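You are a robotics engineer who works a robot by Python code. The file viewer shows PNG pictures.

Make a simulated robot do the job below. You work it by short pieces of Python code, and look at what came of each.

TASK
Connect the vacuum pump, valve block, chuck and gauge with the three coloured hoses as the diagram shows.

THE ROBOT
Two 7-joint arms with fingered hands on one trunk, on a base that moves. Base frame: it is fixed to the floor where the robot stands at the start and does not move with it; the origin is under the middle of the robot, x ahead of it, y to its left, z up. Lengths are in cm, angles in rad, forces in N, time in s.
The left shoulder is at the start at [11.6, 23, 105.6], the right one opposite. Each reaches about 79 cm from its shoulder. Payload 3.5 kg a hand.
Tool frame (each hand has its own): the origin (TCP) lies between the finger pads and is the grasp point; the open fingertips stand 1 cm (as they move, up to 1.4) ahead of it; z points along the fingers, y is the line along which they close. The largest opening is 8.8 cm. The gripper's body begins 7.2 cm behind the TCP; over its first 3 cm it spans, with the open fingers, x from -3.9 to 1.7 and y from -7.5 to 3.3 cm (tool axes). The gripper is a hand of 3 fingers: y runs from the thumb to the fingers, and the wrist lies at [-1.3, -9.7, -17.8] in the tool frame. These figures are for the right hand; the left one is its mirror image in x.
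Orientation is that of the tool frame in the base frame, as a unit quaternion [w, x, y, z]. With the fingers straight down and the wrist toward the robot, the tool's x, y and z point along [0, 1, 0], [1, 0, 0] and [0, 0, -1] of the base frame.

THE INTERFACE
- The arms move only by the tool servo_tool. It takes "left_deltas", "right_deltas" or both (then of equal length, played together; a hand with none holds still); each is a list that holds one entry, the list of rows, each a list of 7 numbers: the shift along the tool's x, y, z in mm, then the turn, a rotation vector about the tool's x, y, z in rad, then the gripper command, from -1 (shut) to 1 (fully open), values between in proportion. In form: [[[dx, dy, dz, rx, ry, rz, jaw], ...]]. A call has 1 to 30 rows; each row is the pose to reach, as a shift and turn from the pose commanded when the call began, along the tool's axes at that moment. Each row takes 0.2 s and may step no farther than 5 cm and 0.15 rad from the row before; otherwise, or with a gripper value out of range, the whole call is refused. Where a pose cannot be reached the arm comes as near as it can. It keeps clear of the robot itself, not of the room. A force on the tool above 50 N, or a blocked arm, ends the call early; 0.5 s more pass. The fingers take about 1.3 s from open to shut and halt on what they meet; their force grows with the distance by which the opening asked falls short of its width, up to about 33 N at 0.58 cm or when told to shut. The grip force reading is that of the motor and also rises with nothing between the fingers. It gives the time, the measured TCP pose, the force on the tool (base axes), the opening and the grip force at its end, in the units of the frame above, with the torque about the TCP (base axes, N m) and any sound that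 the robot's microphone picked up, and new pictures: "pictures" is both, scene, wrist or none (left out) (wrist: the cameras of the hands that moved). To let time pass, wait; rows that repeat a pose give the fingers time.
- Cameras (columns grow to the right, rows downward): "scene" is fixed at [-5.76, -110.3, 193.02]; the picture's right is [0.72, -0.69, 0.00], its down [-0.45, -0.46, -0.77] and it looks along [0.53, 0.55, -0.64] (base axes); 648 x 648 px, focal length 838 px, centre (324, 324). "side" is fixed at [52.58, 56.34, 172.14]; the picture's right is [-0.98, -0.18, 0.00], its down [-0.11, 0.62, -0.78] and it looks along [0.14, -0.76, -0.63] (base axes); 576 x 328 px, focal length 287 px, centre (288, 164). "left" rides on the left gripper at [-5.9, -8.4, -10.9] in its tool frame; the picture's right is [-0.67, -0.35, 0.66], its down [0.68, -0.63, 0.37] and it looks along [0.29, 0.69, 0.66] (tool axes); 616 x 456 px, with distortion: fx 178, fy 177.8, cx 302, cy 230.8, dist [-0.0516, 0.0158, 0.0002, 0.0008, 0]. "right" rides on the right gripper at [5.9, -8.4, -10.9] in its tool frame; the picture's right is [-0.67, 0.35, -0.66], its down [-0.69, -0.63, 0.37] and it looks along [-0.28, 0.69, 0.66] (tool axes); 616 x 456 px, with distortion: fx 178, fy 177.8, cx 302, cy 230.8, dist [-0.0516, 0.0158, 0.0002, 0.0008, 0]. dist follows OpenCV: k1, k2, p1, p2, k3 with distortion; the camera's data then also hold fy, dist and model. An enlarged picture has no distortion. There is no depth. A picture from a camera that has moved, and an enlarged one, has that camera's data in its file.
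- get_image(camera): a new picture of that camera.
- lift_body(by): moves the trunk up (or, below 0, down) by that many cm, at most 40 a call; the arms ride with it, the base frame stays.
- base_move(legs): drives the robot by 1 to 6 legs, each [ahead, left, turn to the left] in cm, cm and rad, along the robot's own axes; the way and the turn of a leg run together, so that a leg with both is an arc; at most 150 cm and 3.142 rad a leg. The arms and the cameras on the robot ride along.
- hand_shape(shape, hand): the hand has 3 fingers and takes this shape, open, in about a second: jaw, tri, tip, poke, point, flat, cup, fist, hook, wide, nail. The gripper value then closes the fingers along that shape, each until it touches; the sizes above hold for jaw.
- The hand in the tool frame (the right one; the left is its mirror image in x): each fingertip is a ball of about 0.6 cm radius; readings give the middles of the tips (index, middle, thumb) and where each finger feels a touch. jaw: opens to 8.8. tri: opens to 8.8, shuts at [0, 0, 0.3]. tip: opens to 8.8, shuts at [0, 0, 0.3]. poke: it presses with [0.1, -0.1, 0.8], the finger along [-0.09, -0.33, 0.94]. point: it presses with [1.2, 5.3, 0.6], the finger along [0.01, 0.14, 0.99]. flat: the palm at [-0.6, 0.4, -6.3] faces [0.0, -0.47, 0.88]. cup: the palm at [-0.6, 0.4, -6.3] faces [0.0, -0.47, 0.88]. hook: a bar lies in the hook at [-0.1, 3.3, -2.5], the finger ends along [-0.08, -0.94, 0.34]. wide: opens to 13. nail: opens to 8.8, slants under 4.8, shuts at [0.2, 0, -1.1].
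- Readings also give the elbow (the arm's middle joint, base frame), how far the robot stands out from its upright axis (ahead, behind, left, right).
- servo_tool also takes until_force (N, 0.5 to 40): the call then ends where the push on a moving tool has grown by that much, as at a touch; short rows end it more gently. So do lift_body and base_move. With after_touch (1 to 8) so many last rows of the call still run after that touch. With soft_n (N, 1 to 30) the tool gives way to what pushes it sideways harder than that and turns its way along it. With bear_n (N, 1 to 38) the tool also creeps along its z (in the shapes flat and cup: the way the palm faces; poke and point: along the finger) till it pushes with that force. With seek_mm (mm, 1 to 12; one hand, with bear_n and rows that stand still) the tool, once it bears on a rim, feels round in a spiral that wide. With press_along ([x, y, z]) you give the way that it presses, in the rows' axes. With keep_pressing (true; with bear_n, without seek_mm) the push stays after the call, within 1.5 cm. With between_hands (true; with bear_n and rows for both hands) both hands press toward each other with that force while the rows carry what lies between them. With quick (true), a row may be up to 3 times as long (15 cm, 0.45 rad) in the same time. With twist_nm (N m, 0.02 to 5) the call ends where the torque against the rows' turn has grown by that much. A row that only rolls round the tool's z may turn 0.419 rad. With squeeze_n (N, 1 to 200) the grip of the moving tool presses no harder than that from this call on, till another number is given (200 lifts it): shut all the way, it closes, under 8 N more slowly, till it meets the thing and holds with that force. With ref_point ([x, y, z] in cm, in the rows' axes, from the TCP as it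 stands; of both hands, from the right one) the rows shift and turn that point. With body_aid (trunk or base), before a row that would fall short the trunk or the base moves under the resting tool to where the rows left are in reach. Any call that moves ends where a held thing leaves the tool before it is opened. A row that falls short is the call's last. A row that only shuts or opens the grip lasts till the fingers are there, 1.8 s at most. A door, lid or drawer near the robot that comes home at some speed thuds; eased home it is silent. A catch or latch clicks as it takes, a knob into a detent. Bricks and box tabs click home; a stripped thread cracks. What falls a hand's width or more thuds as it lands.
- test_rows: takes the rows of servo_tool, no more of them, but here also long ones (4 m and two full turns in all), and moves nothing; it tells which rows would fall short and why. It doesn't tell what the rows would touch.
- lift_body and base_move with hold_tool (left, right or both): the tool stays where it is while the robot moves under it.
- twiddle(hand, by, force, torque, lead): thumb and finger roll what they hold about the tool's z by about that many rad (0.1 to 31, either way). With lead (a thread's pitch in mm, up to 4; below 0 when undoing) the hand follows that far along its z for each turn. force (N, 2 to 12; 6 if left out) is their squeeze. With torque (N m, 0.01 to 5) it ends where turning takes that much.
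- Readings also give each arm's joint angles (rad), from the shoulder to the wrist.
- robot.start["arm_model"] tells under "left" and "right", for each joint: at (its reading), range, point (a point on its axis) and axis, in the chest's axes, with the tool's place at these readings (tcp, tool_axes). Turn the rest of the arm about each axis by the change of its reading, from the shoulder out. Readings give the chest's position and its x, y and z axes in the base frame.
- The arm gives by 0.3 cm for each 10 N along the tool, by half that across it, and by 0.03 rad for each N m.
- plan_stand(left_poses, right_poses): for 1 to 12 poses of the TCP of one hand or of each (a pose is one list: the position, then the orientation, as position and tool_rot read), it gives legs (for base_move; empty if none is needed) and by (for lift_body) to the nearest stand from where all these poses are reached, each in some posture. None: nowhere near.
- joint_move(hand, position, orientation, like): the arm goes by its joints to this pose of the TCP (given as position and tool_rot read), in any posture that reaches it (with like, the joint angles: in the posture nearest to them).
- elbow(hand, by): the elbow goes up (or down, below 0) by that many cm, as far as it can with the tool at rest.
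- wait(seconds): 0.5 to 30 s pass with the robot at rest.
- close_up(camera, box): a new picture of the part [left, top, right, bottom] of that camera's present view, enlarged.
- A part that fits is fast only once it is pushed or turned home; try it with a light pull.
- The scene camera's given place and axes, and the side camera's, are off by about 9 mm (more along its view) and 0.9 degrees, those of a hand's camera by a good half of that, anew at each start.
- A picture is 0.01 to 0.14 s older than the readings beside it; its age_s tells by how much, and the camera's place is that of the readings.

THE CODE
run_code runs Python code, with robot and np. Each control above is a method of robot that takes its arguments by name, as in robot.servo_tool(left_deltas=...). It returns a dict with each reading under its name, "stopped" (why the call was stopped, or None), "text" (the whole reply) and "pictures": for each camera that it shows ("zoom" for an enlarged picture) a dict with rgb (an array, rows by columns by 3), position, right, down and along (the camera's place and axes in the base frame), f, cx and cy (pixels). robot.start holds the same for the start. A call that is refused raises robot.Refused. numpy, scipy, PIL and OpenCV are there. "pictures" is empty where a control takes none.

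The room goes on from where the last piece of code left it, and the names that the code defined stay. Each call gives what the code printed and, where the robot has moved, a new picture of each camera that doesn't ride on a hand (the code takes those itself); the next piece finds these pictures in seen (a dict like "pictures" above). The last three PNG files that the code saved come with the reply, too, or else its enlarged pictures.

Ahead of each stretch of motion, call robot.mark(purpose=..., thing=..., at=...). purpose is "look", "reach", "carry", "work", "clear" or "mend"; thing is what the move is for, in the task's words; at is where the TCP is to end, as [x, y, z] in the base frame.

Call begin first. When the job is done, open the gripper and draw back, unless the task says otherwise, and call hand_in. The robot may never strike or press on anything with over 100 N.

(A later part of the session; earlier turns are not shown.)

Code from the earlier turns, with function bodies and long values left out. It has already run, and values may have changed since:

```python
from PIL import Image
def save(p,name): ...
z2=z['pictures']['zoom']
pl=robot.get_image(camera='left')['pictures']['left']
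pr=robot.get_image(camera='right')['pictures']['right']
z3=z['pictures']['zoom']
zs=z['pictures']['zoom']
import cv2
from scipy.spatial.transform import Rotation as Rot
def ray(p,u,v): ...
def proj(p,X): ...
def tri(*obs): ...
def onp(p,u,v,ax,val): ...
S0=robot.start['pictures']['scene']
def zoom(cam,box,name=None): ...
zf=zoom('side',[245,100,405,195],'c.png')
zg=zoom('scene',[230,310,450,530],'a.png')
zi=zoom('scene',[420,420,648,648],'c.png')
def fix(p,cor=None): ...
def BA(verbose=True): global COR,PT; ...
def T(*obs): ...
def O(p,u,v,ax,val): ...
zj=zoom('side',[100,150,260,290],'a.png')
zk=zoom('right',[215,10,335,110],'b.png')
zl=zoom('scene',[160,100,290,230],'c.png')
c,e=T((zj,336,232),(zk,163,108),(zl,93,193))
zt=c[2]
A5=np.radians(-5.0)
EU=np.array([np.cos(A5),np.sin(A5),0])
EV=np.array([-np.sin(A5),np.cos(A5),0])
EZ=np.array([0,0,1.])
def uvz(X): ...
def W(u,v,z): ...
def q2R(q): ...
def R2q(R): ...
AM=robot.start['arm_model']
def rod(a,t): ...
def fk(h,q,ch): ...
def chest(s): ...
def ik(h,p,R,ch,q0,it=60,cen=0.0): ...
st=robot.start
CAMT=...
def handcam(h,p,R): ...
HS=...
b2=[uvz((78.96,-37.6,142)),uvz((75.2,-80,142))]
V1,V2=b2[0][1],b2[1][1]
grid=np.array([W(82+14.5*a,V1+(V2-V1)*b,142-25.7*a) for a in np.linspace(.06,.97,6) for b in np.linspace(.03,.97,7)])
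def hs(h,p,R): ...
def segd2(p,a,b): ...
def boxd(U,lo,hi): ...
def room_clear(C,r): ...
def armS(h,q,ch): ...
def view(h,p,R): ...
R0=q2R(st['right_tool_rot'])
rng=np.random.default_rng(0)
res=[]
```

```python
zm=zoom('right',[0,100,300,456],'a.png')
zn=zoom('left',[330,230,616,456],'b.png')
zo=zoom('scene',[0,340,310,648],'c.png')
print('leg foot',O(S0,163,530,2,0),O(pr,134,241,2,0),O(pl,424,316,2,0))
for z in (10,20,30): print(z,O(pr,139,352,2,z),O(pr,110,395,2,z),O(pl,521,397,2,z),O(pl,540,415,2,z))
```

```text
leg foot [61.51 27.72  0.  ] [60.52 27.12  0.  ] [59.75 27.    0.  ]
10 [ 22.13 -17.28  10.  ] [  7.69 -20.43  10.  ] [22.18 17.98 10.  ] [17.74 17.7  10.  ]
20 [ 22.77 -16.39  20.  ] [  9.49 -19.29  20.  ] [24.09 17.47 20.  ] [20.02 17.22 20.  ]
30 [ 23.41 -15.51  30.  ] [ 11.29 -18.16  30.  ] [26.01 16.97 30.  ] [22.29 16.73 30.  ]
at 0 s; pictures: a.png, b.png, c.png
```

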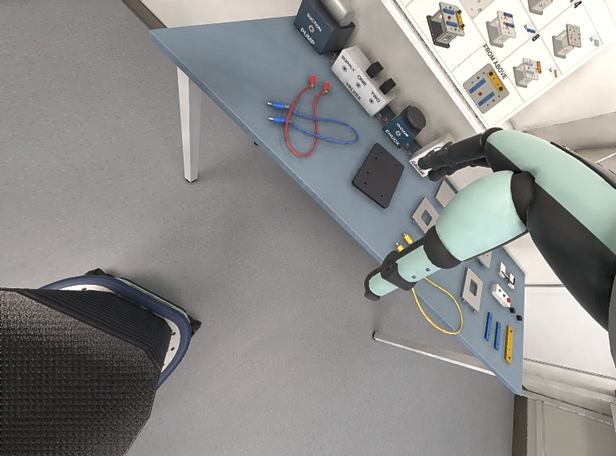

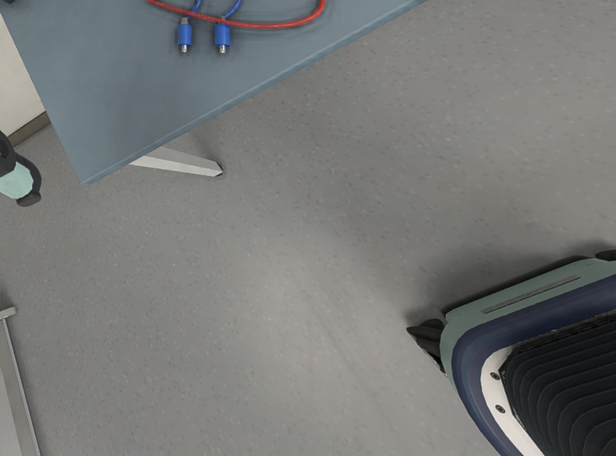

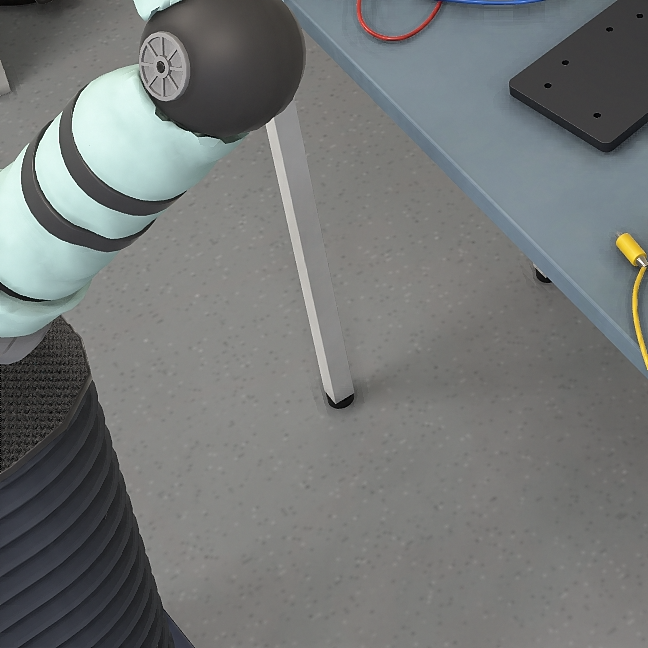

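```python
robot.mark(purpose='look',thing='diagram',at=[80,-45,149])
s=robot.lift_body(by=31)
print(s['text'])
for h in('left','right'):
    p,R,P,A=fk(h,s[h+'_joint angles'],chest(s)); print(h,p,s[h+'_position'],'sh',P[1],'el',P[3],'wr',P[5])
```

```text
time: 4.4
left_position: [54.2, 17.95, 152.88]
left_tool_rot: [0.0, 0.706, 0.708, 0.0]
left_ft_force: [0.1, 0.7, -0.4]
left_ft_torque: [-0.02, -0.02, 0.0]
left_opening: 8.77
left_grasp_force: 0.1
left_shape: jaw
left_fingertips: [[-0.52, 4.94, 0.19], [0.89, 4.97, 0.32], [0.01, -5.01, 0.1]]
left_joint angles: [2.044, 0.937, -1.215, 1.143, 2.178, -1.963, 1.307]
left_elbow: [25.48, 34.33, 155.92]
right_position: [38.53, -12.74, 154.33]
right_tool_rot: [0.001, 0.707, 0.708, 0.0]
right_ft_force: [-0.9, 0.3, -0.1]
right_ft_torque: [0.02, 0.04, 0.0]
right_opening: 8.78
right_grasp_force: 0.0
right_shape: jaw
right_fingertips: [[0.53, 4.9, 0.21], [-0.9, 4.97, 0.26], [-0.04, -4.98, 0.1]]
right_joint angles: [2.393, 1.148, -1.435, 1.705, -1.936, 1.977, -2.709]
right_elbow: [17.05, -37.69, 161.13]
trunk travel left (down, up): [-43.5, 2.0]
robot x, y, heading: [-0.08, 0.07, -0.004]
stands out: [60.6, 23.0, 41.2, 44.6]
chest position: [-2.63, 0.07, 135.82]
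chest axes: [[1.0, 0.0, -0.0041], [0.0, 1.0, 0.0], [0.0041, 0.0, 1.0]]
left [ 53.78  17.96 153.09] [54.2, 17.95, 152.88] sh [  2.72  23.25 138.62] el [ 25.24  34.54 155.36] wr [ 43.99  19.19 170.81]
right [ 38.07 -12.68 154.45] [38.53, -12.74, 154.33] sh [  2.3  -22.96 139.14] el [ 17.04 -37.88 160.95] wr [ 28.29 -13.94 172.19]
at 4 s; pictures: scene, side
```

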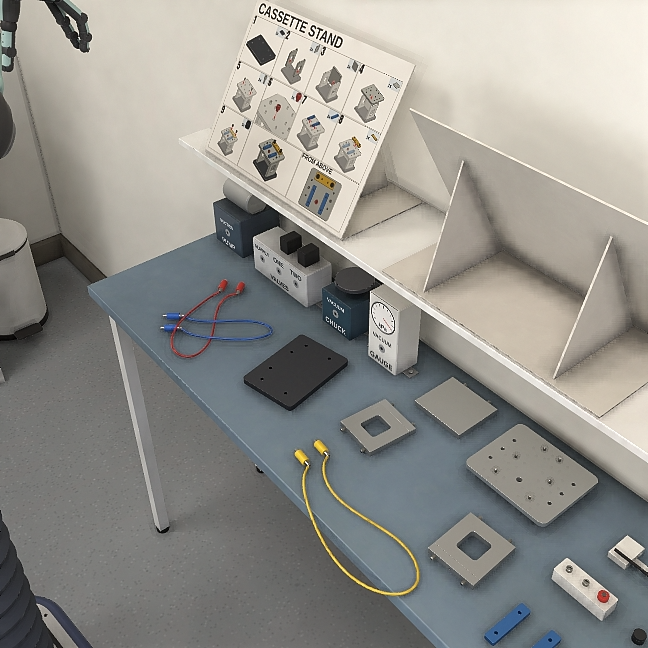

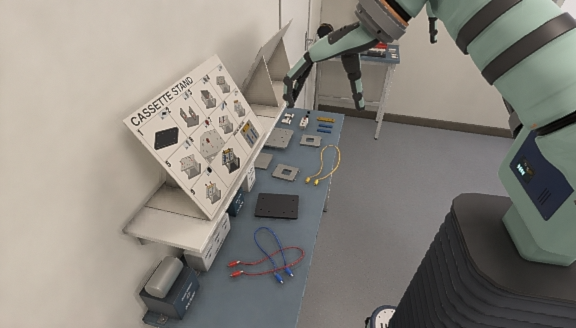

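```python
sd=seen['side']; sd['cam']='side'
for z in (90,100,105,110,115): print(z,O(sd,463,240,2,z),O(sd,456,197,2,z))
for y in (14,17): print(y,O(sd,463,240,1,y),O(sd,430,290,1,y), O(sd,456,197,1,-y),O(sd,398,310,1,-y))
p1=robot.get_image(camera='left')['pictures']['left']; p1['cam']='left'; save(p1,'a.png')
p2=robot.get_image(camera='right')['pictures']['right']; p2['cam']='right'; save(p2,'b.png')
```

```text
90 [  3.7  -13.53  90.  ] [  0.51 -35.1   90.  ]
100 [  9.66  -5.03 100.  ] [  6.86 -23.99 100.  ]
105 [ 12.63  -0.78 105.  ] [ 10.03 -18.43 105.  ]
110 [ 15.61   3.47 110.  ] [ 13.2  -12.87 110.  ]
115 [ 18.59   7.72 115.  ] [ 16.37  -7.32 115.  ]
14 [ 23.    14.   122.39] [ 23.19  14.   101.27] [ 12.56 -14.   108.99] [ 11.58 -14.    32.53]
17 [ 25.1   17.   125.92] [ 25.28  17.   106.28] [ 10.85 -17.   106.29] [  9.83 -17.    26.58]
at 4 s; pictures: a.png, b.png
```

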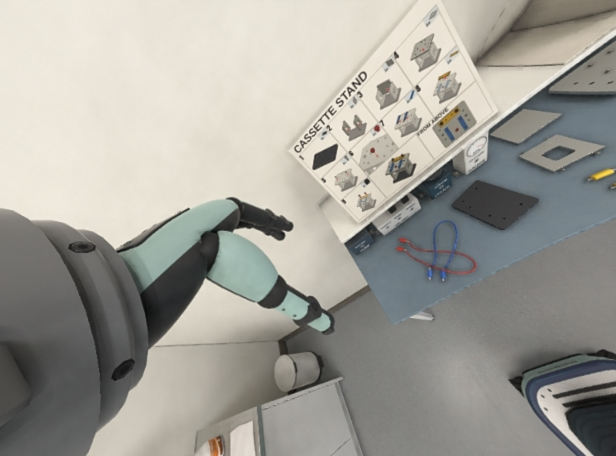

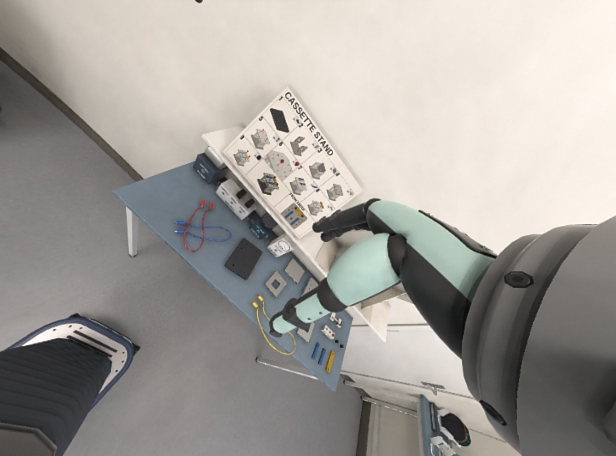

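```python
def slerp(R0,R1,t): return R0@Rot.from_rotvec(t*Rot.from_matrix(R0.T@R1).as_rotvec()).as_matrix()
ch=chest(s); ch30=(ch[0]+[30,0,0],ch[1]); q0=np.array(s['right_joint angles']); p0=np.array(s['right_position'])+[30,0,0]
res=[]
for k in range(40000):
    R=Rot.from_euler('z',-rng.uniform(40,120),degrees=True).as_matrix()@R0@Rot.from_euler('xy',[rng.uniform(-30,40),rng.uniform(-40,30)],degrees=True).as_matrix()
    cp=W(rng.uniform(88.5,91.2),rng.uniform(-48,-30),rng.uniform(152,161)); p=cp-R@CAMT['right'][0]
    w=p+R@np.array([-1.3,-9.7,-17.8])
    if np.linalg.norm(w-[32.3,-23,139.1])>57.3: continue
    cl=min(room_clear(*hs('right',p,R)).values())
    if cl<3.6: continue
    f,d,cu=view('right',p,R)
    if f<0.97 or d<12: continue
    dist=np.linalg.norm(cu-[96,-72,117]); ang=np.degrees(Rot.from_matrix(R@R0.T).magnitude())
    res.append((-1068*d/dist**2+ang*0.008,ang,cl,f,d,cu,p,R,w))
res.sort(key=lambda r:r[0]); print(len(res))
for r in res[:8]:
    q=q0; m=99
    for t in np.linspace(0,1,12):
        pp=p0+(r[6]-p0)*t; RR=slerp(R0,r[7],t); q,e=ik('right',pp,RR,ch30,q,cen=.05); m=min(m,min(room_clear(*hs('right',pp,RR)).values()))
    print(np.array(r[:5]),r[5],'tcp',r[6],'wrist',r[8],'q',q,round(e,3),round(m,1))
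```

```text
87
[-4.4  96.49  4.2   1.   15.28] [ 89.87 -35.37 159.16] tcp [ 79.76 -50.45 147.98] wrist [ 79.37 -41.15 166.04] q [ 2.23  1.04 -2.28  0.7  -2.23  2.24 -2.49] 0.0 4.2
[ -4.37 105.44   4.31   0.98  16.36] [ 90.58 -33.74 160.1 ] tcp [ 81.23 -49.07 148.69] wrist [ 79.68 -37.84 165.54] q [ 2.26  1.03 -2.26  0.82 -2.29  2.22 -2.17] 0.0 4.3
[-4.37 95.21  4.63  0.98 16.09] [ 90.31 -33.71 160.02] tcp [ 80.78 -50.79 150.12] wrist [ 79.74 -38.61 166.35] q [ 2.26  1.   -2.3   0.74 -2.31  2.17 -2.43] 0.0 4.6
[ -4.31 113.42   4.39   0.98  15.71] [ 90.37 -34.46 159.14] tcp [ 79.71 -49.03 148.  ] wrist [ 80.11 -37.39 164.64] q [ 2.28  1.   -2.36  0.83 -2.3   2.32 -2.12] 0.0 4.4
[ -4.3  105.08   3.76   1.    16.55] [ 91.13 -31.87 159.51] tcp [ 81.87 -49.07 149.59] wrist [ 80.43 -35.18 164.33] q [ 2.28  0.99 -2.32  0.87 -2.37  2.19 -2.1 ] 0.0 3.8
[ -4.28 114.56   4.85   1.    15.78] [ 89.83 -35.48 160.24] tcp [ 78.1  -49.16 149.31] wrist [ 80.05 -38.54 166.51] q [ 2.28  0.95 -2.46  0.7  -2.27  2.44 -2.34] 0.0 4.8
[ -4.26 105.31   4.23   1.    16.79] [ 90.58 -32.66 160.98] tcp [ 80.07 -49.04 151.16] wrist [ 80.43 -36.09 166.8 ] q [ 2.29  0.93 -2.4   0.72 -2.33  2.3  -2.35] 0.0 4.2
[ -4.26 120.49   3.91   0.98  16.31] [ 90.73 -33.51 159.73] tcp [ 79.04 -48.21 149.47] wrist [ 81.37 -35.11 164.81] q [ 2.29  0.89 -2.5   0.76 -2.32  2.44 -2.15] 0.0 3.9
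at 4 s; pictures: none, as the robot has not moved
```

```python
LOOKP,LOOKR=res[0][6],res[0][7]
CUR={'s':s}; JAW={'left':1.0,'right':1.0}
def upd(s): CUR['s']=s; return s
def pose(h): s=CUR['s']; return np.array(s[h+'_position'],float),q2R(s[h+'_tool_rot'])
def jaw_of(w): return float(np.clip(2*w/8.8-1,-1,1))
def curve(p0,R0_,wps,step=3.5,astep=0.11,n=None,blend=True,ease=True):
    # smooth path through waypoints (corners rounded); returns poses and progress
    P=[p0]+[np.array(w[0],float) for w in wps]; Rs=[R0_]+[w[1] for w in wps]
    L=[max(np.linalg.norm(P[i+1]-P[i])/step,Rot.from_matrix(Rs[i].T@Rs[i+1]).magnitude()/astep,1e-3) for i in range(len(wps))]
    S=np.r_[0,np.cumsum(L)]
    def at(x):
        x=min(max(x,0),S[-1]); i=min(np.searchsorted(S,x,side='right')-1,len(L)-1); t=(x-S[i])/L[i]
        return P[i]+(P[i+1]-P[i])*t,slerp(Rs[i],Rs[i+1],t)
    def sm(x):
        w=min(1.2,x,S[-1]-x) if blend else 0
        if w<1e-6: return at(x)
        Q=[at(x+d*w) for d in(-1,-.5,0,.5,1)]
        return np.mean([q[0] for q in Q],0),Rot.from_matrix([q[1] for q in Q]).mean().as_matrix()
    N=n or max(2,int(np.ceil(S[-1]*1.0))+(2 if ease else 0))
    v=np.ones(N)
    if ease and N>=4: v[0]=v[-1]=.35; v[1]=v[-2]=.75
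    xs=np.cumsum(v)/v.sum()
    return [sm(x*S[-1]) for x in xs],xs
def torows(p0,R0_,poses,jaws):
    return [[*map(float,R0_.T@(p-p0)*10),*map(float,Rot.from_matrix(R0_.T@R).as_rotvec()),float(j)] for (p,R),j in zip(poses,jaws)]
def mkrows(h,wps,jaw=None,jspan=(0,1),**kw):
    p0,R0_=pose(h); poses,xs=curve(p0,R0_,wps,**kw); j1=JAW[h] if jaw is None else jaw
    js=JAW[h]+(j1-JAW[h])*np.clip((xs-jspan[0])/(jspan[1]-jspan[0]),0,1)
    return torows(p0,R0_,poses,js),poses
def brief(s,hs_=('left','right')):
    print('t',s['time'],'stopped',s['stopped'])
    for h in hs_: print(h,s[h+'_position'],'uvz',uvz(s[h+'_position']),'F',s[h+'_ft_force'],'T',s[h+'_ft_torque'],'open',s[h+'_opening'],'grip',s[h+'_grasp_force'],'q',s[h+'_joint angles'],'el',s[h+'_elbow'])
    for l in s['text'].split('\n'):
        k=l.split(':')[0]
        if not(k in('time','trunk travel left (down, up)','robot x, y, heading','stands out','chest position','chest axes') or k.replace('left_','').replace('right_','') in('position','tool_rot','ft_force','ft_torque','opening','grasp_force','shape','fingertips','joint angles','elbow')): print('   ',l)
def go(h,rows,**kw):
    s=upd(robot.servo_tool(**{h+'_deltas':[rows]},**kw)); JAW[h]=rows[-1][6]; brief(s,(h,)); return s
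def pic(cam,name=None):
    p=robot.get_image(camera=cam)['pictures'][cam]; p['cam']=cam
    if name: save(p,name)
    return p
robot.mark(purpose='look',thing='diagram',at=[float(x) for x in LOOKP])
s=upd(robot.base_move(legs=[[30,-1,0]])); brief(s); print(s['robot x, y, heading'])
rows,poses=mkrows('right',[(LOOKP,LOOKR)])
print(len(rows),[round(min(room_clear(*hs('right',*x)).values()),1) for x in poses])
t=robot.test_rows(right_deltas=[rows]); print(t['text'])
```

```text
t 7.2 stopped None
left [84.73, 16.98, 152.98] uvz [ 82.93  24.3  152.98] F [-0.4, -0.5, -0.2] T [0.01, 0.01, 0.04] open 8.77 grip 0.1 q [2.046, 0.935, -1.215, 1.138, 2.183, -1.967, 1.307] el [55.83, 33.49, 155.8]
right [69.04, -13.5, 154.32] uvz [ 69.95  -7.43 154.32] F [-0.3, 0.2, 0.0] T [0.0, -0.01, -0.03] open 8.78 grip 0.0 q [2.396, 1.147, -1.436, 1.698, -1.934, 1.983, -2.716] el [47.4, -38.72, 160.85]
[30.09, -0.75, 0.003]
18 [np.float64(19.5), np.float64(18.8), np.float64(17.9), np.float64(17.0), np.float64(15.0), np.float64(12.6), np.float64(10.5), np.float64(8.7), np.float64(7.5), np.float64(6.8), np.float64(6.4), np.float64(6.0), np.float64(5.6), np.float64(5.2), np.float64(4.9), np.float64(4.5), np.float64(4.3), np.float64(4.2)]
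every row is in reach
right fingertips at the last pose, as now bent (base frame): [[79.2, -55.5, 148.0], [77.8, -55.5, 147.8], [79.8, -45.7, 148.3]]
at 7 s; pictures: scene, side
```

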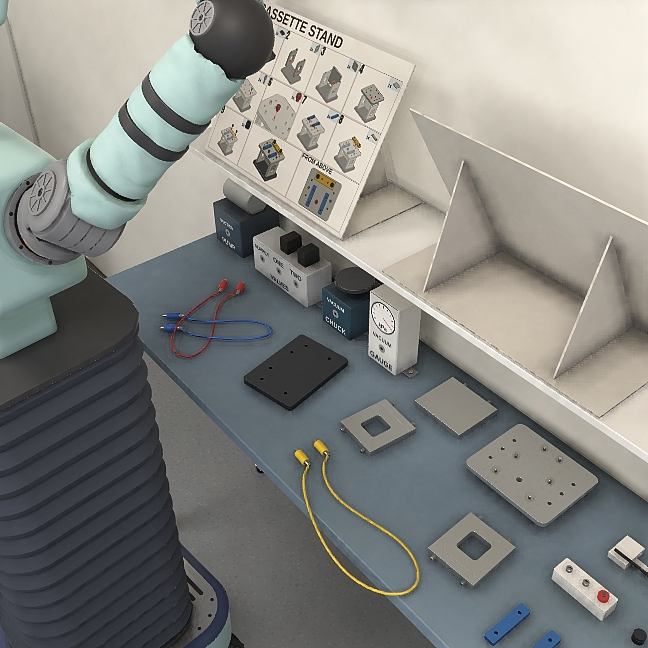

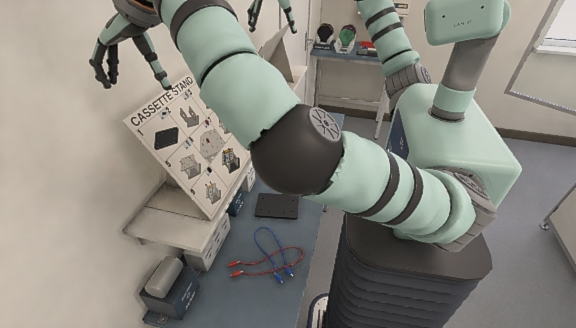

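```python
p3=pic('left'); p4=pic('right')
# keep enlarged views from here for calibration
def around(cam,X,half,name=None,base=None):
    b=base or pic(cam); u,v=proj(fix(b),X); H,Wd=b['rgb'].shape[:2]
    hx=half*Wd/H if Wd>H else half
    l=int(np.clip(u-hx,0,Wd-2*hx)); t=int(np.clip(v-half,0,H-2*half))
    return zoom(cam,[l,t,l+2*hx,t+2*half],name)
zp=around('left',(68,-5,86),75,'c.png',p3)
s=go('right',rows)
p5=pic('right','a.png')
uv=np.array([proj(fix(p5),g) for g in grid]); print(uv.min(0),uv.max(0))
lo=np.maximum(uv.min(0)-15,0); hi=np.minimum(uv.max(0)+15,[616,456])
zq=zoom('right',[*lo,*hi],'b.png')
```

```text
t 11.8 stopped None
right [79.3, -50.85, 148.33] uvz [ 83.43 -43.75 148.33] F [1.3, -0.1, -0.8] T [0.03, -0.02, -0.01] open 8.78 grip 0.1 q [2.246, 1.11, -2.152, 0.827, -2.412, 2.353, -2.496] el [51.6, -39.36, 156.93]
    right joints allow a turn about the tool's z of: [0.349, -1.047]
[ 76.32 176.85] [327.81 424.08]
at 12 s; pictures: scene, side, c.png, a.png, b.png
```

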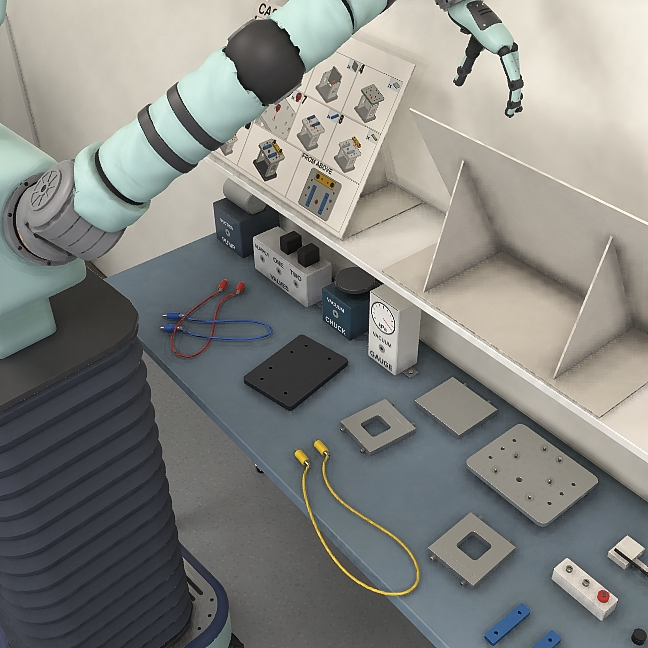

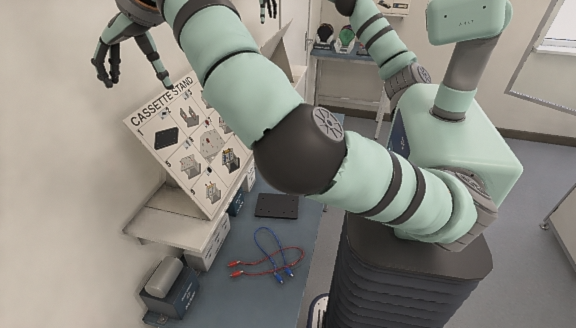

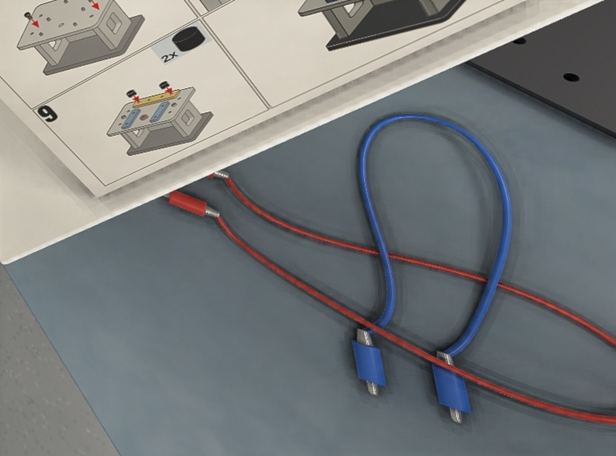

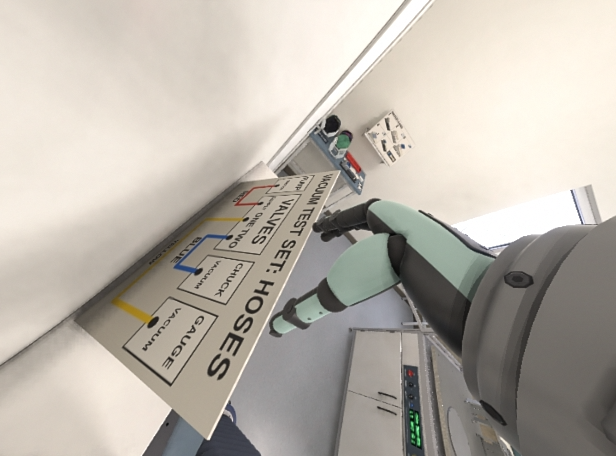

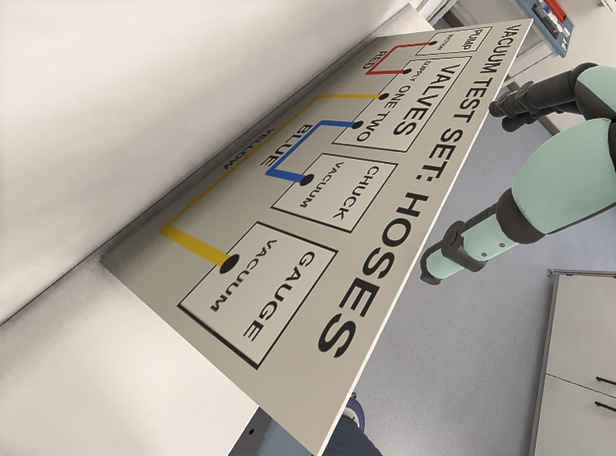

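```python
zr=zoom('right',[190,160,350,280],'b.png')
src=np.float32([[533,18],[318,462],[100,260],[372,36]])
Hm=cv2.getPerspectiveTransform(src,np.float32([[20,20],[860,20],[860,614],[20,614]]))
im=cv2.warpPerspective(zq['rgb'],Hm,(880,634),flags=cv2.INTER_CUBIC)
# overlay sharper part
A=np.array([[zq['f']/zr['f'],0,zq['cx']-zr['cx']*zq['f']/zr['f']],[0,zq['f']/zr['f'],zq['cy']-zr['cy']*zq['f']/zr['f']],[0,0,1]])
im2=cv2.warpPerspective(zr['rgb'],Hm@A,(880,634),flags=cv2.INTER_CUBIC); m=cv2.warpPerspective(np.ones(zr['rgb'].shape[:2],np.uint8),Hm@A,(880,634))>0
im[m]=im2[m]; Image.fromarray(im).save('a.png')
```

```text
at 12 s; pictures: b.png, a.png
```

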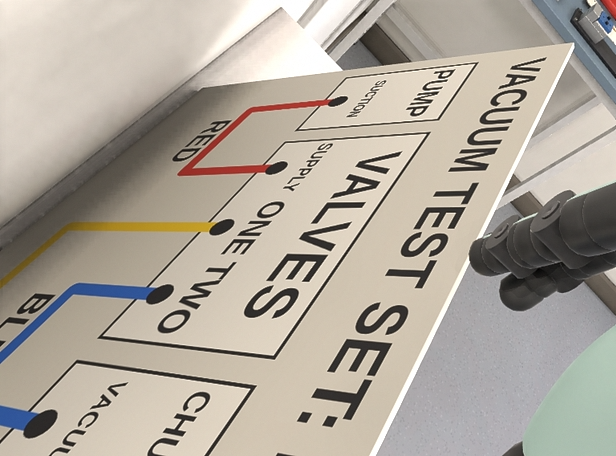

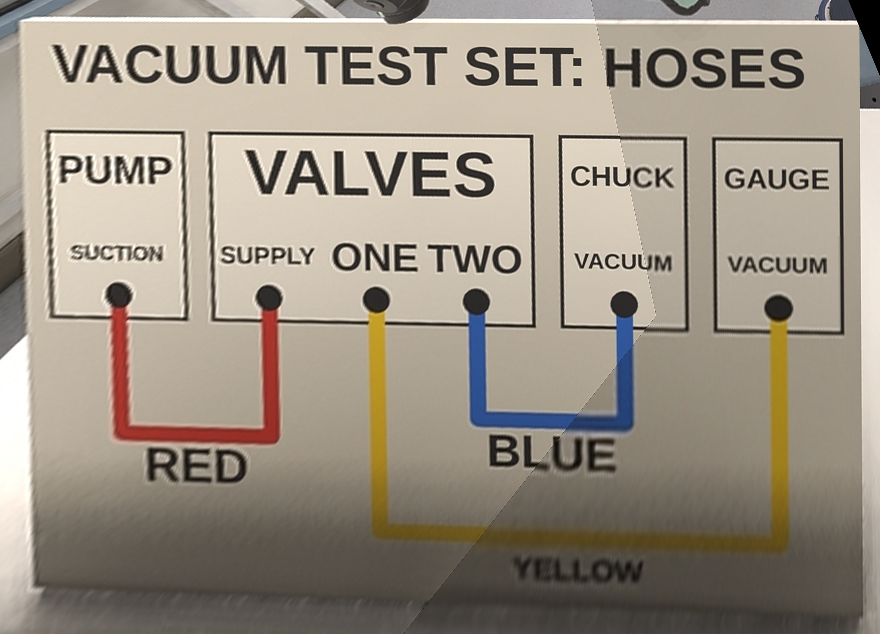

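```python
def ortho(p,u0,u1,v0,v1,z,sc=20):
    q=fix(p); us=np.arange(u1,u0,-1/sc); vs=np.arange(v1,v0,-1/sc); Uu,Vv=np.meshgrid(us,vs,indexing='ij')
    X=Uu[...,None]*EU+Vv[...,None]*EV+z*EZ; d=X-q['position']; w=d@q['along']; x=d@q['right']/w; y=d@q['down']/w
    if q.get('dist') is not None:
        k1,k2,p1_,p2_,k3=q['dist']; r2=x*x+y*y; sx=1+k1*r2+k2*r2*r2; x,y=x*sx+2*p1_*x*y+p2_*(r2+2*x*x),y*sx+p1_*(r2+2*y*y)+2*p2_*x*y
    mx=(q['f']*x+q['cx']).astype(np.float32); my=(q.get('fy',q['f'])*y+q['cy']).astype(np.float32); mx[w<=0]=-10
    im=cv2.remap(np.ascontiguousarray(p['rgb']),mx,my,cv2.INTER_CUBIC)
    for u in range(int(np.ceil(u0/5))*5,int(u1)+1,5):
        for v in range(int(np.ceil(v0/5))*5,int(v1)+1,5):
            c=(int((v1-v)*sc),int((u1-u)*sc)); cv2.drawMarker(im,c,(255,255,255),cv2.MARKER_CROSS,7,1); cv2.putText(im,f'{u},{v}',(c[0]+3,c[1]-3),0,.33,(255,255,0),1)
    return im
Image.fromarray(ortho(z2,52,88,-10,30,85.4)).save('a.png')
zy=zoom('scene',[270,410,470,610])
Image.fromarray(ortho(zy,48,76,-68,-25,85.6)).save('b.png')
def trace(p,pts,z=85.35):
    C=np.array([uvz(O(p,u,v,2,z)) for u,v in pts]); return C,np.linalg.norm(np.diff(C,axis=0),axis=1).sum()
red,Lr=trace(z2,[(322,171),(280,195),(230,232),(185,268),(150,308),(132,345),(129,385),(145,415),(190,431),(235,420),(272,388),(293,345),(302,290),(312,240),(335,200),(365,183),(392,178)])
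blue,Lb=trace(z2,[(180,268),(230,285),(300,288),(400,286),(470,290),(515,303),(533,328),(505,350),(440,361),(350,360),(270,353),(205,340),(172,316)])
yel,Ly=trace(S0,[(307,466),(303,490),(314,525),(330,556),(355,584),(385,594),(408,592),(418,575),(410,553),(385,531),(350,508),(330,488),(323,470),(326,456)])
print(Lr,Lb,Ly)
for n in PT: print(n,uvz(PT[n]))
```

```text
48.82250482121536 40.13577275072495 65.1351901158114
pump [86.21 29.14 89.62]
supply [86.13 15.53 89.7 ]
one [86.18  9.56 89.74]
two [86.2   3.58 89.79]
chuck [86.17 -9.47 89.93]
gauge [ 86.18 -23.18  90.  ]
h1 [ 77.84 -10.55  86.79]
h2 [ 74.52 -10.3   86.72]
h3 [ 68.63 -11.41  86.71]
h4 [ 65.7  -12.95  86.72]
h5 [ 66.73 -18.79  86.78]
h6 [ 78.95 -16.41  86.79]
redA [76.73 17.28 85.9 ]
redB [79.17 14.27 85.89]
blueA [62.99 14.85 85.86]
blueB [60.62 11.81 85.81]
yelA [ 59.96 -32.46  86.23]
yelB [ 63.88 -32.77  86.25]
knob [ 76.12 -81.56  88.61]
bighole [ 83.36 -59.82  88.01]
b2tl [ 81.95 -30.73 141.81]
b1tr [ 92.91 -20.5  142.61]
tablecorner [53.78 35.77 86.19]
at 12 s; pictures: a.png, b.png
```

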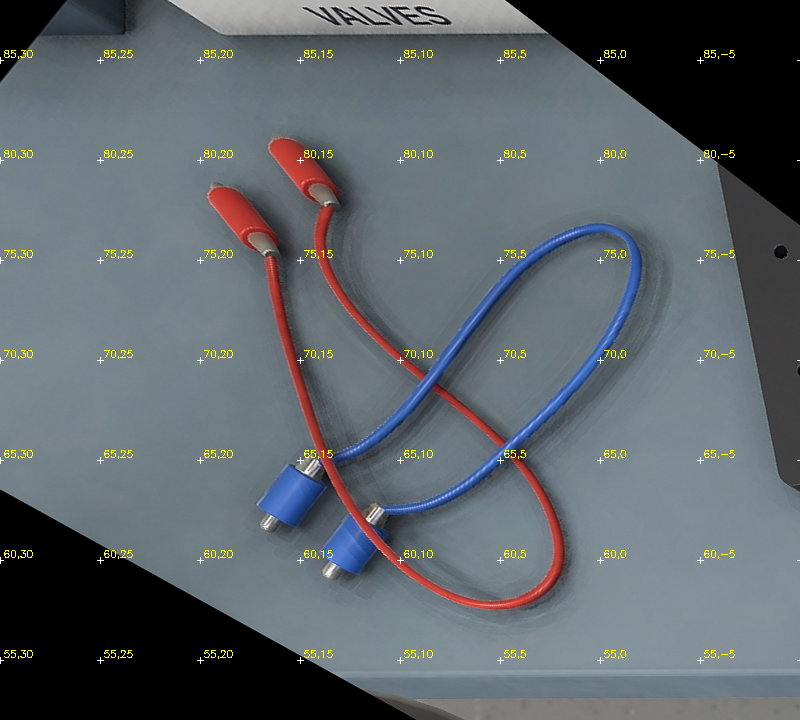

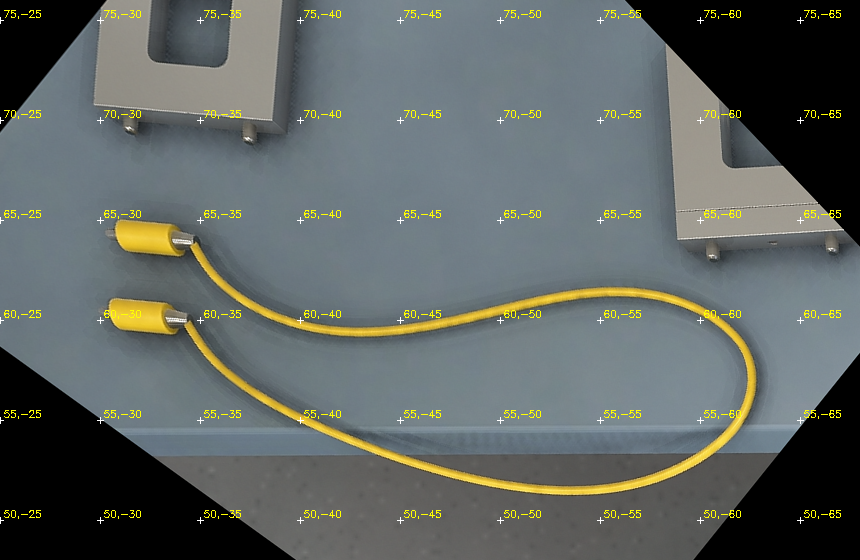

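```python
def Rg(h,psi,th=45,roll=0):
    # psi: plug heading in table frame (deg, 0 = into the devices)
    a=np.cos(np.radians(psi))*EU+np.sin(np.radians(psi))*EV; t=np.radians(th)
    z=a*np.sin(t)-EZ*np.cos(t); x=a*np.cos(t)+EZ*np.sin(t)
    if h=='left': x=-x
    return rod(a,np.radians(roll))@np.array([x,np.cross(z,x),z]).T
KEY={'right':[('yelB',W(63.9,-32.8,86),90),('gauge',W(84.7,-23.2,89.8),0),('blueA',W(63,14.9,86),140),('two',W(84.7,3.6,89.8),0),('blueB',W(60.6,11.8,86),140),('chuck',W(84.7,-9.5,89.8),0),('yelA',W(60,-32.5,86),90),('one',W(84.7,9.6,89.8),0)],
 'left':[('redA',W(76.7,17.3,86),28),('hold',W(58,28,94),-10),('pump',W(84.7,29.1,89.8),0),('redB',W(79.2,14.3,86),28),('supply',W(84.7,15.5,89.8),0)]}
def sols(h,p,R,ch,n=25):
    m=AM[h]; out=[]
    for k in range(n):
        q,e=ik(h,p,R,ch,rng.uniform(m['lo'],m['hi']),it=50,cen=.1)
        if e<0.01: out.append(q)
    return out
def margin(h,q): m=AM[h]; return np.minimum(q-m['lo'],m['hi']-q).min()
for sx,sz in((27.5,116),(27.5,110),(22,112)):
    chx=(np.array([sx,-0.75,sz]),np.eye(3)); print('chest',sx,sz)
    for h in KEY:
        for n,p,psi in KEY[h]:
            R=Rg(h,psi); w=p+R@(np.array([-1.3 if h=='right' else 1.3,-9.7,-17.8])); sh=chx[0]+[4.9,23 if h=='left' else -23,3.3]
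            print('  ',h,n,'wrist',w,'d',round(np.linalg.norm(w-sh),1))
chx=(np.array([27.5,-0.75,113]),np.eye(3))
for h in KEY:
    for n,p,psi in KEY[h]:
        S=sols(h,p,Rg(h,psi),chx,14); print(h,n)
        for sg in(1,-1):
            Q=sorted([q for q in S if q[5]*sg>0],key=lambda q:-margin(h,q))[:1]
            for q in Q: print('    ',q,round(margin(h,q),2),'el',fk(h,q,chx)[2][3])
```

```text
chest 27.5 116
   right yelB wrist [ 49.96 -50.85  97.67] d 38.9
   right gauge wrist [ 69.75 -19.65 101.47] d 41.6
   right blueA wrist [66.75 -7.06 97.67] d 43.9
   right two wrist [ 72.08   7.04 101.47] d 53.3
   right blueB wrist [64.09 -9.94 97.67] d 40.8
   right chuck wrist [ 70.94  -6.01 101.47] d 46.0
   right yelA wrist [ 46.1  -50.21  97.67] d 36.8
   right one wrist [ 72.61  13.02 101.47] d 57.3
   left redA wrist [69.27 -3.66 97.67] d 50.0
   left hold wrist [ 44.66  16.96 105.67] d 19.1
   left pump wrist [ 72.61  13.12 101.47] d 44.9
   left redB wrist [71.5  -6.86 97.67] d 53.3
   left supply wrist [ 71.43  -0.43 101.47] d 48.5
chest 27.5 110
   right yelB wrist [ 49.96 -50.85  97.67] d 35.9
   right gauge wrist [ 69.75 -19.65 101.47] d 39.4
   right blueA wrist [66.75 -7.06 97.67] d 41.3
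   right two wrist [ 72.08   7.04 101.47] d 51.6
   right blueB wrist [64.09 -9.94 97.67] d 37.9
   right chuck wrist [ 70.94  -6.01 101.47] d 44.0
   right yelA wrist [ 46.1  -50.21  97.67] d 33.7
   right one wrist [ 72.61  13.02 101.47] d 55.8
   left redA wrist [69.27 -3.66 97.67] d 47.7
   left hold wrist [ 44.66  16.96 105.67] d 15.4
   left pump wrist [ 72.61  13.12 101.47] d 42.9
   left redB wrist [71.5  -6.86 97.67] d 51.2
   left supply wrist [ 71.43  -0.43 101.47] d 46.7
chest 22 112
   right yelB wrist [ 49.96 -50.85  97.67] d 39.7
   right gauge wrist [ 69.75 -19.65 101.47] d 45.2
   right blueA wrist [66.75 -7.06 97.67] d 46.7
   right two wrist [ 72.08   7.04 101.47] d 56.4
   right blueB wrist [64.09 -9.94 97.67] d 43.4
   right chuck wrist [ 70.94  -6.01 101.47] d 49.5
   right yelA wrist [ 46.1  -50.21  97.67] d 37.1
   right one wrist [ 72.61  13.02 101.47] d 60.3
   left redA wrist [69.27 -3.66 97.67] d 52.7
   left hold wrist [ 44.66  16.96 105.67] d 20.9
   left pump wrist [ 72.61  13.12 101.47] d 48.6
   left redB wrist [71.5  -6.86 97.67] d 56.1
   left supply wrist [ 71.43  -0.43 101.47] d 51.8
right yelB
     [-0.06  1.89 -0.82  2.04  0.64  0.45  1.43] 0.47 el [ 32.82 -54.06 120.5 ]
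     [-0.42  0.76  0.43  2.02  1.93 -1.28  0.53] 0.49 el [ 21.96 -46.05  93.37]
right gauge
     [ 0.79  0.84 -0.91  1.87  2.36  2.46 -1.35] 0.4 el [ 52.88 -42.89 100.71]
     [ 1.61  0.93 -2.01  1.88  1.39 -1.86 -2.26] 0.56 el [ 58.93 -39.22 119.52]
right blueA
     [ 1.32  0.61 -1.65  1.78 -1.63  0.24 -2.44] 0.57 el [ 61.62 -32.77 109.36]
     [ 0.78  0.46 -0.99  1.77  1.53 -0.95  0.84] 0.74 el [ 54.83 -33.05  95.01]
right two
     [ 1.72  0.12 -1.93  1.19 -2.6   2.02 -0.41] 0.26 el [ 62.   -15.43 116.28]
     [ 0.87 -0.18 -0.58  1.18  0.39 -2.54 -2.81] 0.19 el [ 54.06 -14.37  94.99]
right blueB
     [ 1.46  0.68 -1.86  1.93 -2.8   0.06 -1.1 ] 0.06 el [ 61.8  -33.66 113.68]
     [ 0.62  0.49 -0.88  1.92  1.49 -1.09  0.88] 0.59 el [ 51.21 -35.01  92.2 ]
right chuck
     [ 0.67  0.16 -0.58  1.63  1.54  2.63 -1.92] 0.23 el [ 52.73 -25.68  91.14]
     [ 1.11  0.54 -1.22  1.65  1.57 -2.76 -2.06] 0.1 el [ 60.15 -32.55 103.81]
right yelA
     [-0.92  2.19 -0.24  2.09  1.07  0.82  0.88] 0.23 el [ 38.19 -51.16 125.28]
     [ 1.28  1.99 -2.29  2.13 -2.24 -0.49 -1.64] 0.27 el [ 31.1  -53.62 121.93]
right one
     [ 1.72 -0.11 -1.94  0.84 -2.54  2.   -0.54] 0.29 el [ 59.43  -9.4  113.7 ]
     [ 1.33 -0.11 -1.21  0.84  1.3  -2.48 -2.33] 0.29 el [ 59.05 -12.03 105.23]
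left redA
     [ 1.84  0.14 -2.22  1.43  2.2  -1.87 -1.89] 0.35 el [ 61.74  13.9  119.18]
left hold
left pump
     [ 0.58  0.28 -0.41  1.69  2.    2.12 -1.76] 0.68 el [51.05 28.44 90.32]
     [ 1.2   0.81 -1.39  1.71  1.17 -2.08 -2.6 ] 0.4 el [ 58.93  37.33 108.69]
left redB
     [ 1.74  0.08 -2.1   1.21 -2.31  2.03 -0.15] 0.46 el [ 61.73  13.05 115.97]
     [ 1.61  0.15 -1.9   1.22  2.13 -2.28 -1.8 ] 0.55 el [ 62.42  15.65 113.09]
left supply
     [ 1.27  0.42 -1.38  1.51  2.71  2.38 -1.01] 0.15 el [ 62.04  26.23 106.72]
     [ 1.41  0.44 -1.56  1.51  1.45 -2.24 -2.32] 0.62 el [ 62.88  25.49 110.49]
at 12 s; pictures: none, as the robot has not moved
```

```python
robot.mark(purpose='reach',thing='yellow hose plug',at=[float(x) for x in W(63.9,-32.8,86)])
s=upd(robot.hand_shape(shape='tip',hand='right')); print(s['right_fingertips'],s['right_opening'])
robot.mark(purpose='reach',thing='red hose plug',at=[float(x) for x in W(76.7,17.3,86)])
s=upd(robot.hand_shape(shape='tip',hand='left')); print(s['left_fingertips'],s['left_opening'])
zt1=zoom('scene',[420,0,550,130],'a.png'); zt2=zoom('side',[60,0,210,100],'b.png'); p6=pic('right','c.png')
```

```text
[[0.13, 4.84, 0.21], [-0.68, -0.34, -3.79], [-0.04, -4.98, 0.1]] 8.8
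[[-0.14, 4.85, 0.18], [0.77, -0.32, -3.86], [0.01, -5.01, 0.1]] 8.76
at 14 s; pictures: scene, side, a.png, b.png, c.png
```

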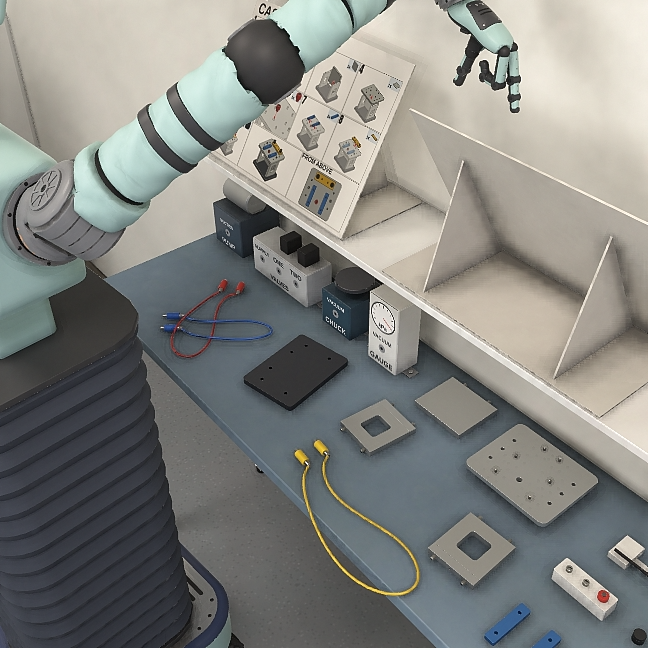

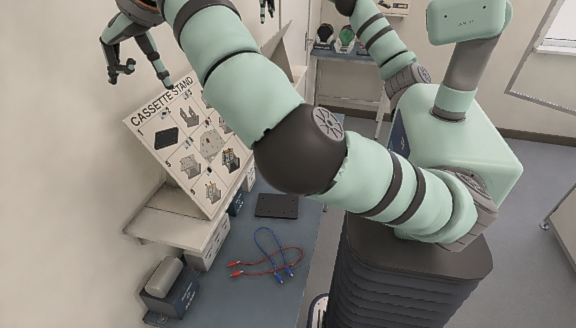

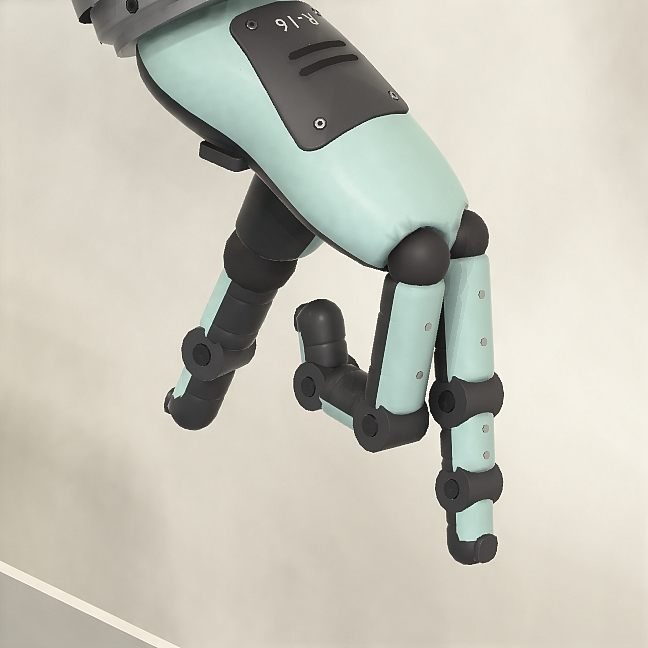

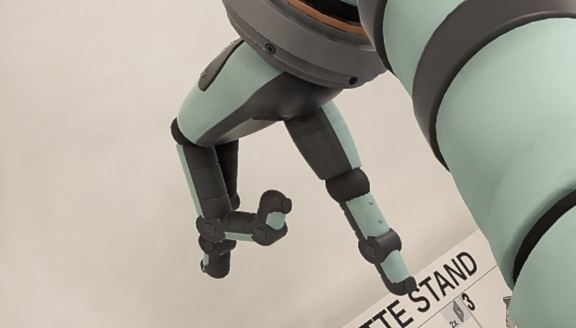

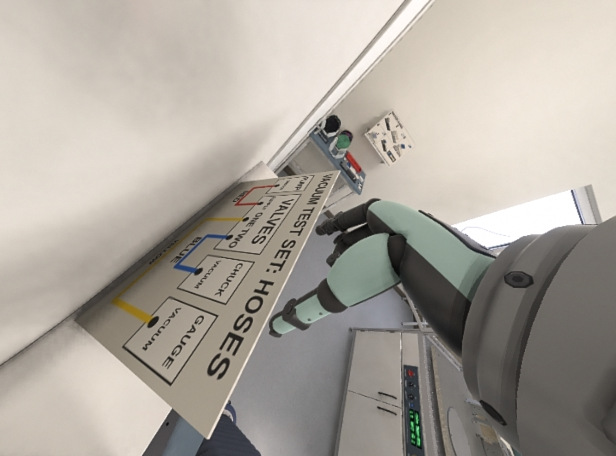

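```python
zt1['cam']='scene'
p_,R_=pose('right')
def totool(h,X): p,R=pose(h); return R.T@(X-p)
def ontool(h,P,u,v,ax,val):
    p,R=pose(h); o,d=ray(fix(P),u,v); o=R.T@(o-p); d=R.T@d; return o+d*(val-o[ax])/d[ax]
for n,uv,x in [('index tip',(470,543),.13),('thumb tip',(197,405),0),('mid tip',(322,321),-.68),('PIP',(372,425),-2.0),('DIP',(308,387),-1.7),('MCP',(417,257),-1.4),('iPIP',(447,400),-.2),('iDIP',(453,489),-.5)]:
    print(n,ontool('right',zt1,*uv,0,x))
TH=35
DZ=21
wr=[(W(72,-42,143),slerp(pose('right')[1],Rg('right',90,TH),.3)),(W(63.9,-37,94+DZ),Rg('right',90,TH))]
wl=[(W(70,24,143),slerp(pose('left')[1],Rg('left',15,TH),.35)),(W(66,22,98+DZ),Rg('left',15,TH))]
OPEN=jaw_of(2.7)
rr,pr_=mkrows('right',wr,jaw=OPEN,n=24); rl,pl_=mkrows('left',wl,jaw=OPEN,n=24)
print([round(float(min(room_clear(*hs('right',*x)).values())),1) for x in pr_]); print([round(float(min(room_clear(*hs('left',*x)).values())),1) for x in pl_])
def steps(rows):
    r=np.array([[0]*7]+rows); return np.linalg.norm(np.diff(r[:,:3],axis=0),axis=1).max()/10, max((Rot.from_rotvec(a).inv()*Rot.from_rotvec(b)).magnitude() for a,b in zip(r[:-1,3:6],r[1:,3:6]))
print(steps(rr),steps(rl))
print(robot.test_rows(right_deltas=[rr],left_deltas=[rl])['text'])
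def sim(h,poses,ch=None,q=None,every=4):
    ch=ch or chest(CUR['s']); q=np.array(CUR['s'][h+'_joint angles']) if q is None else q
    for i,(p,R) in enumerate(poses):
        q,e=ik(h,p,R,ch,q,cen=.05)
        if i%every==every-1 or i==len(poses)-1: print('  ',h,i,q,round(e,3),'el',fk(h,q,ch)[2][3])
    return q
qa=sim('right',pr_); qb=sim('left',pl_)
```

```text
index tip [0.13 4.12 0.67]
thumb tip [ 0.   -5.61  0.49]
mid tip [-0.68 -1.03 -3.58]
PIP [-2.    2.21 -2.35]
DIP [-1.7  -0.3  -2.36]
MCP [-1.4   2.35 -6.53]
iPIP [-0.2   2.95 -2.79]
iDIP [-0.5   3.83 -0.85]
[4.1, 3.3, 2.7, 2.7, 3.3, 4.2, 5.1, 4.4, 3.5, 2.7, 2.5, 2.7, 2.8, 3.0, 3.3, 3.6, 3.9, 4.3, 4.6, 5.0, 5.4, 5.7, 5.6, 5.6]
[8.6, 10.0, 11.0, 11.8, 12.8, 13.8, 14.8, 15.6, 16.0, 16.1, 15.9, 15.7, 15.5, 15.2, 15.0, 14.7, 14.3, 13.2, 12.2, 11.5, 10.5, 9.6, 9.1, 8.9]
(np.float64(1.910359706500533), 0.07560122631071245) (np.float64(2.0735973340186535), 0.08203514035755059)
left hand would fall short: row 15, 16, 17, 18, 19, 20, 21, 22, 23, 24 (row 15: joint 3, 7 at its end (1 is at the shoulder); short by 1.4 cm and 0.07 rad; the last pose is in reach with the trunk moved by -5.0 cm; with body_aid the robot looks for a place from which the rows are in reach)
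right hand would fall short: row 22, 23, 24 (row 22: joint 7 at its end (1 is at the shoulder); short by 0.9 cm and 0.035 rad; another posture of the arm reaches the last pose; with body_aid the robot looks for a place from which the rows are in reach)
left fingertips at the last pose, as now bent (base frame): [[66.9, 21.0, 119.0], [64.9, 15.3, 121.8], [68.5, 11.2, 119.0]]
right fingertips at the last pose, as now bent (base frame): [[65.3, -42.3, 114.9], [59.9, -45.0, 117.8], [55.5, -41.6, 114.9]]
   right 3 [ 2.45  1.44 -2.17  1.39 -2.34  2.2  -2.28] 0.0 el [ 43.15 -46.31 156.71]
   right 7 [ 2.34  1.84 -1.87  1.84 -2.39  2.14 -2.31] 0.0 el [ 35.96 -52.19 149.8 ]
   right 11 [ 1.98  2.1  -1.65  2.1  -2.11  1.65 -2.23] 0.0 el [ 29.51 -53.47 145.63]
   right 15 [ 1.72  2.27 -1.7   2.23 -1.82  1.05 -2.32] 0.0 el [ 24.29 -52.52 144.88]
   right 19 [ 1.56  2.29 -1.92  2.21 -1.36  0.55 -2.8 ] 0.0 el [ 23.46 -52.14 145.29]
   right 23 [ 2.31  2.53 -2.55  2.06 -1.47  0.85 -2.98] 0.341 el [ 21.53 -51.71 133.54]
   left 3 [ 2.06  1.14 -1.32  1.6   2.13 -1.91  1.78] 0.0 el [ 52.18  38.42 155.31]
   left 7 [ 2.21  1.27 -1.54  2.04  2.11 -1.92  2.39] 0.0 el [ 48.2  40.9 156.8]
   left 11 [ 2.36  1.19 -1.84  2.25  2.05 -1.88  2.97] 0.0 el [ 47.97  38.45 159.25]
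   left 15 [ 2.95  0.37 -2.55  2.32  1.98 -0.79  2.98] 0.41 el [ 39.72  13.76 167.62]
   left 19 [ 2.95 -0.18 -2.55  2.3   2.55 -0.41  2.98] 0.559 el [ 38.92  -0.26 158.95]
   left 23 [ 2.9  -0.37 -2.55  2.21  2.84 -0.44  2.98] 0.516 el [ 39.47  -3.59 154.03]
at 14 s; pictures: scene, side
```

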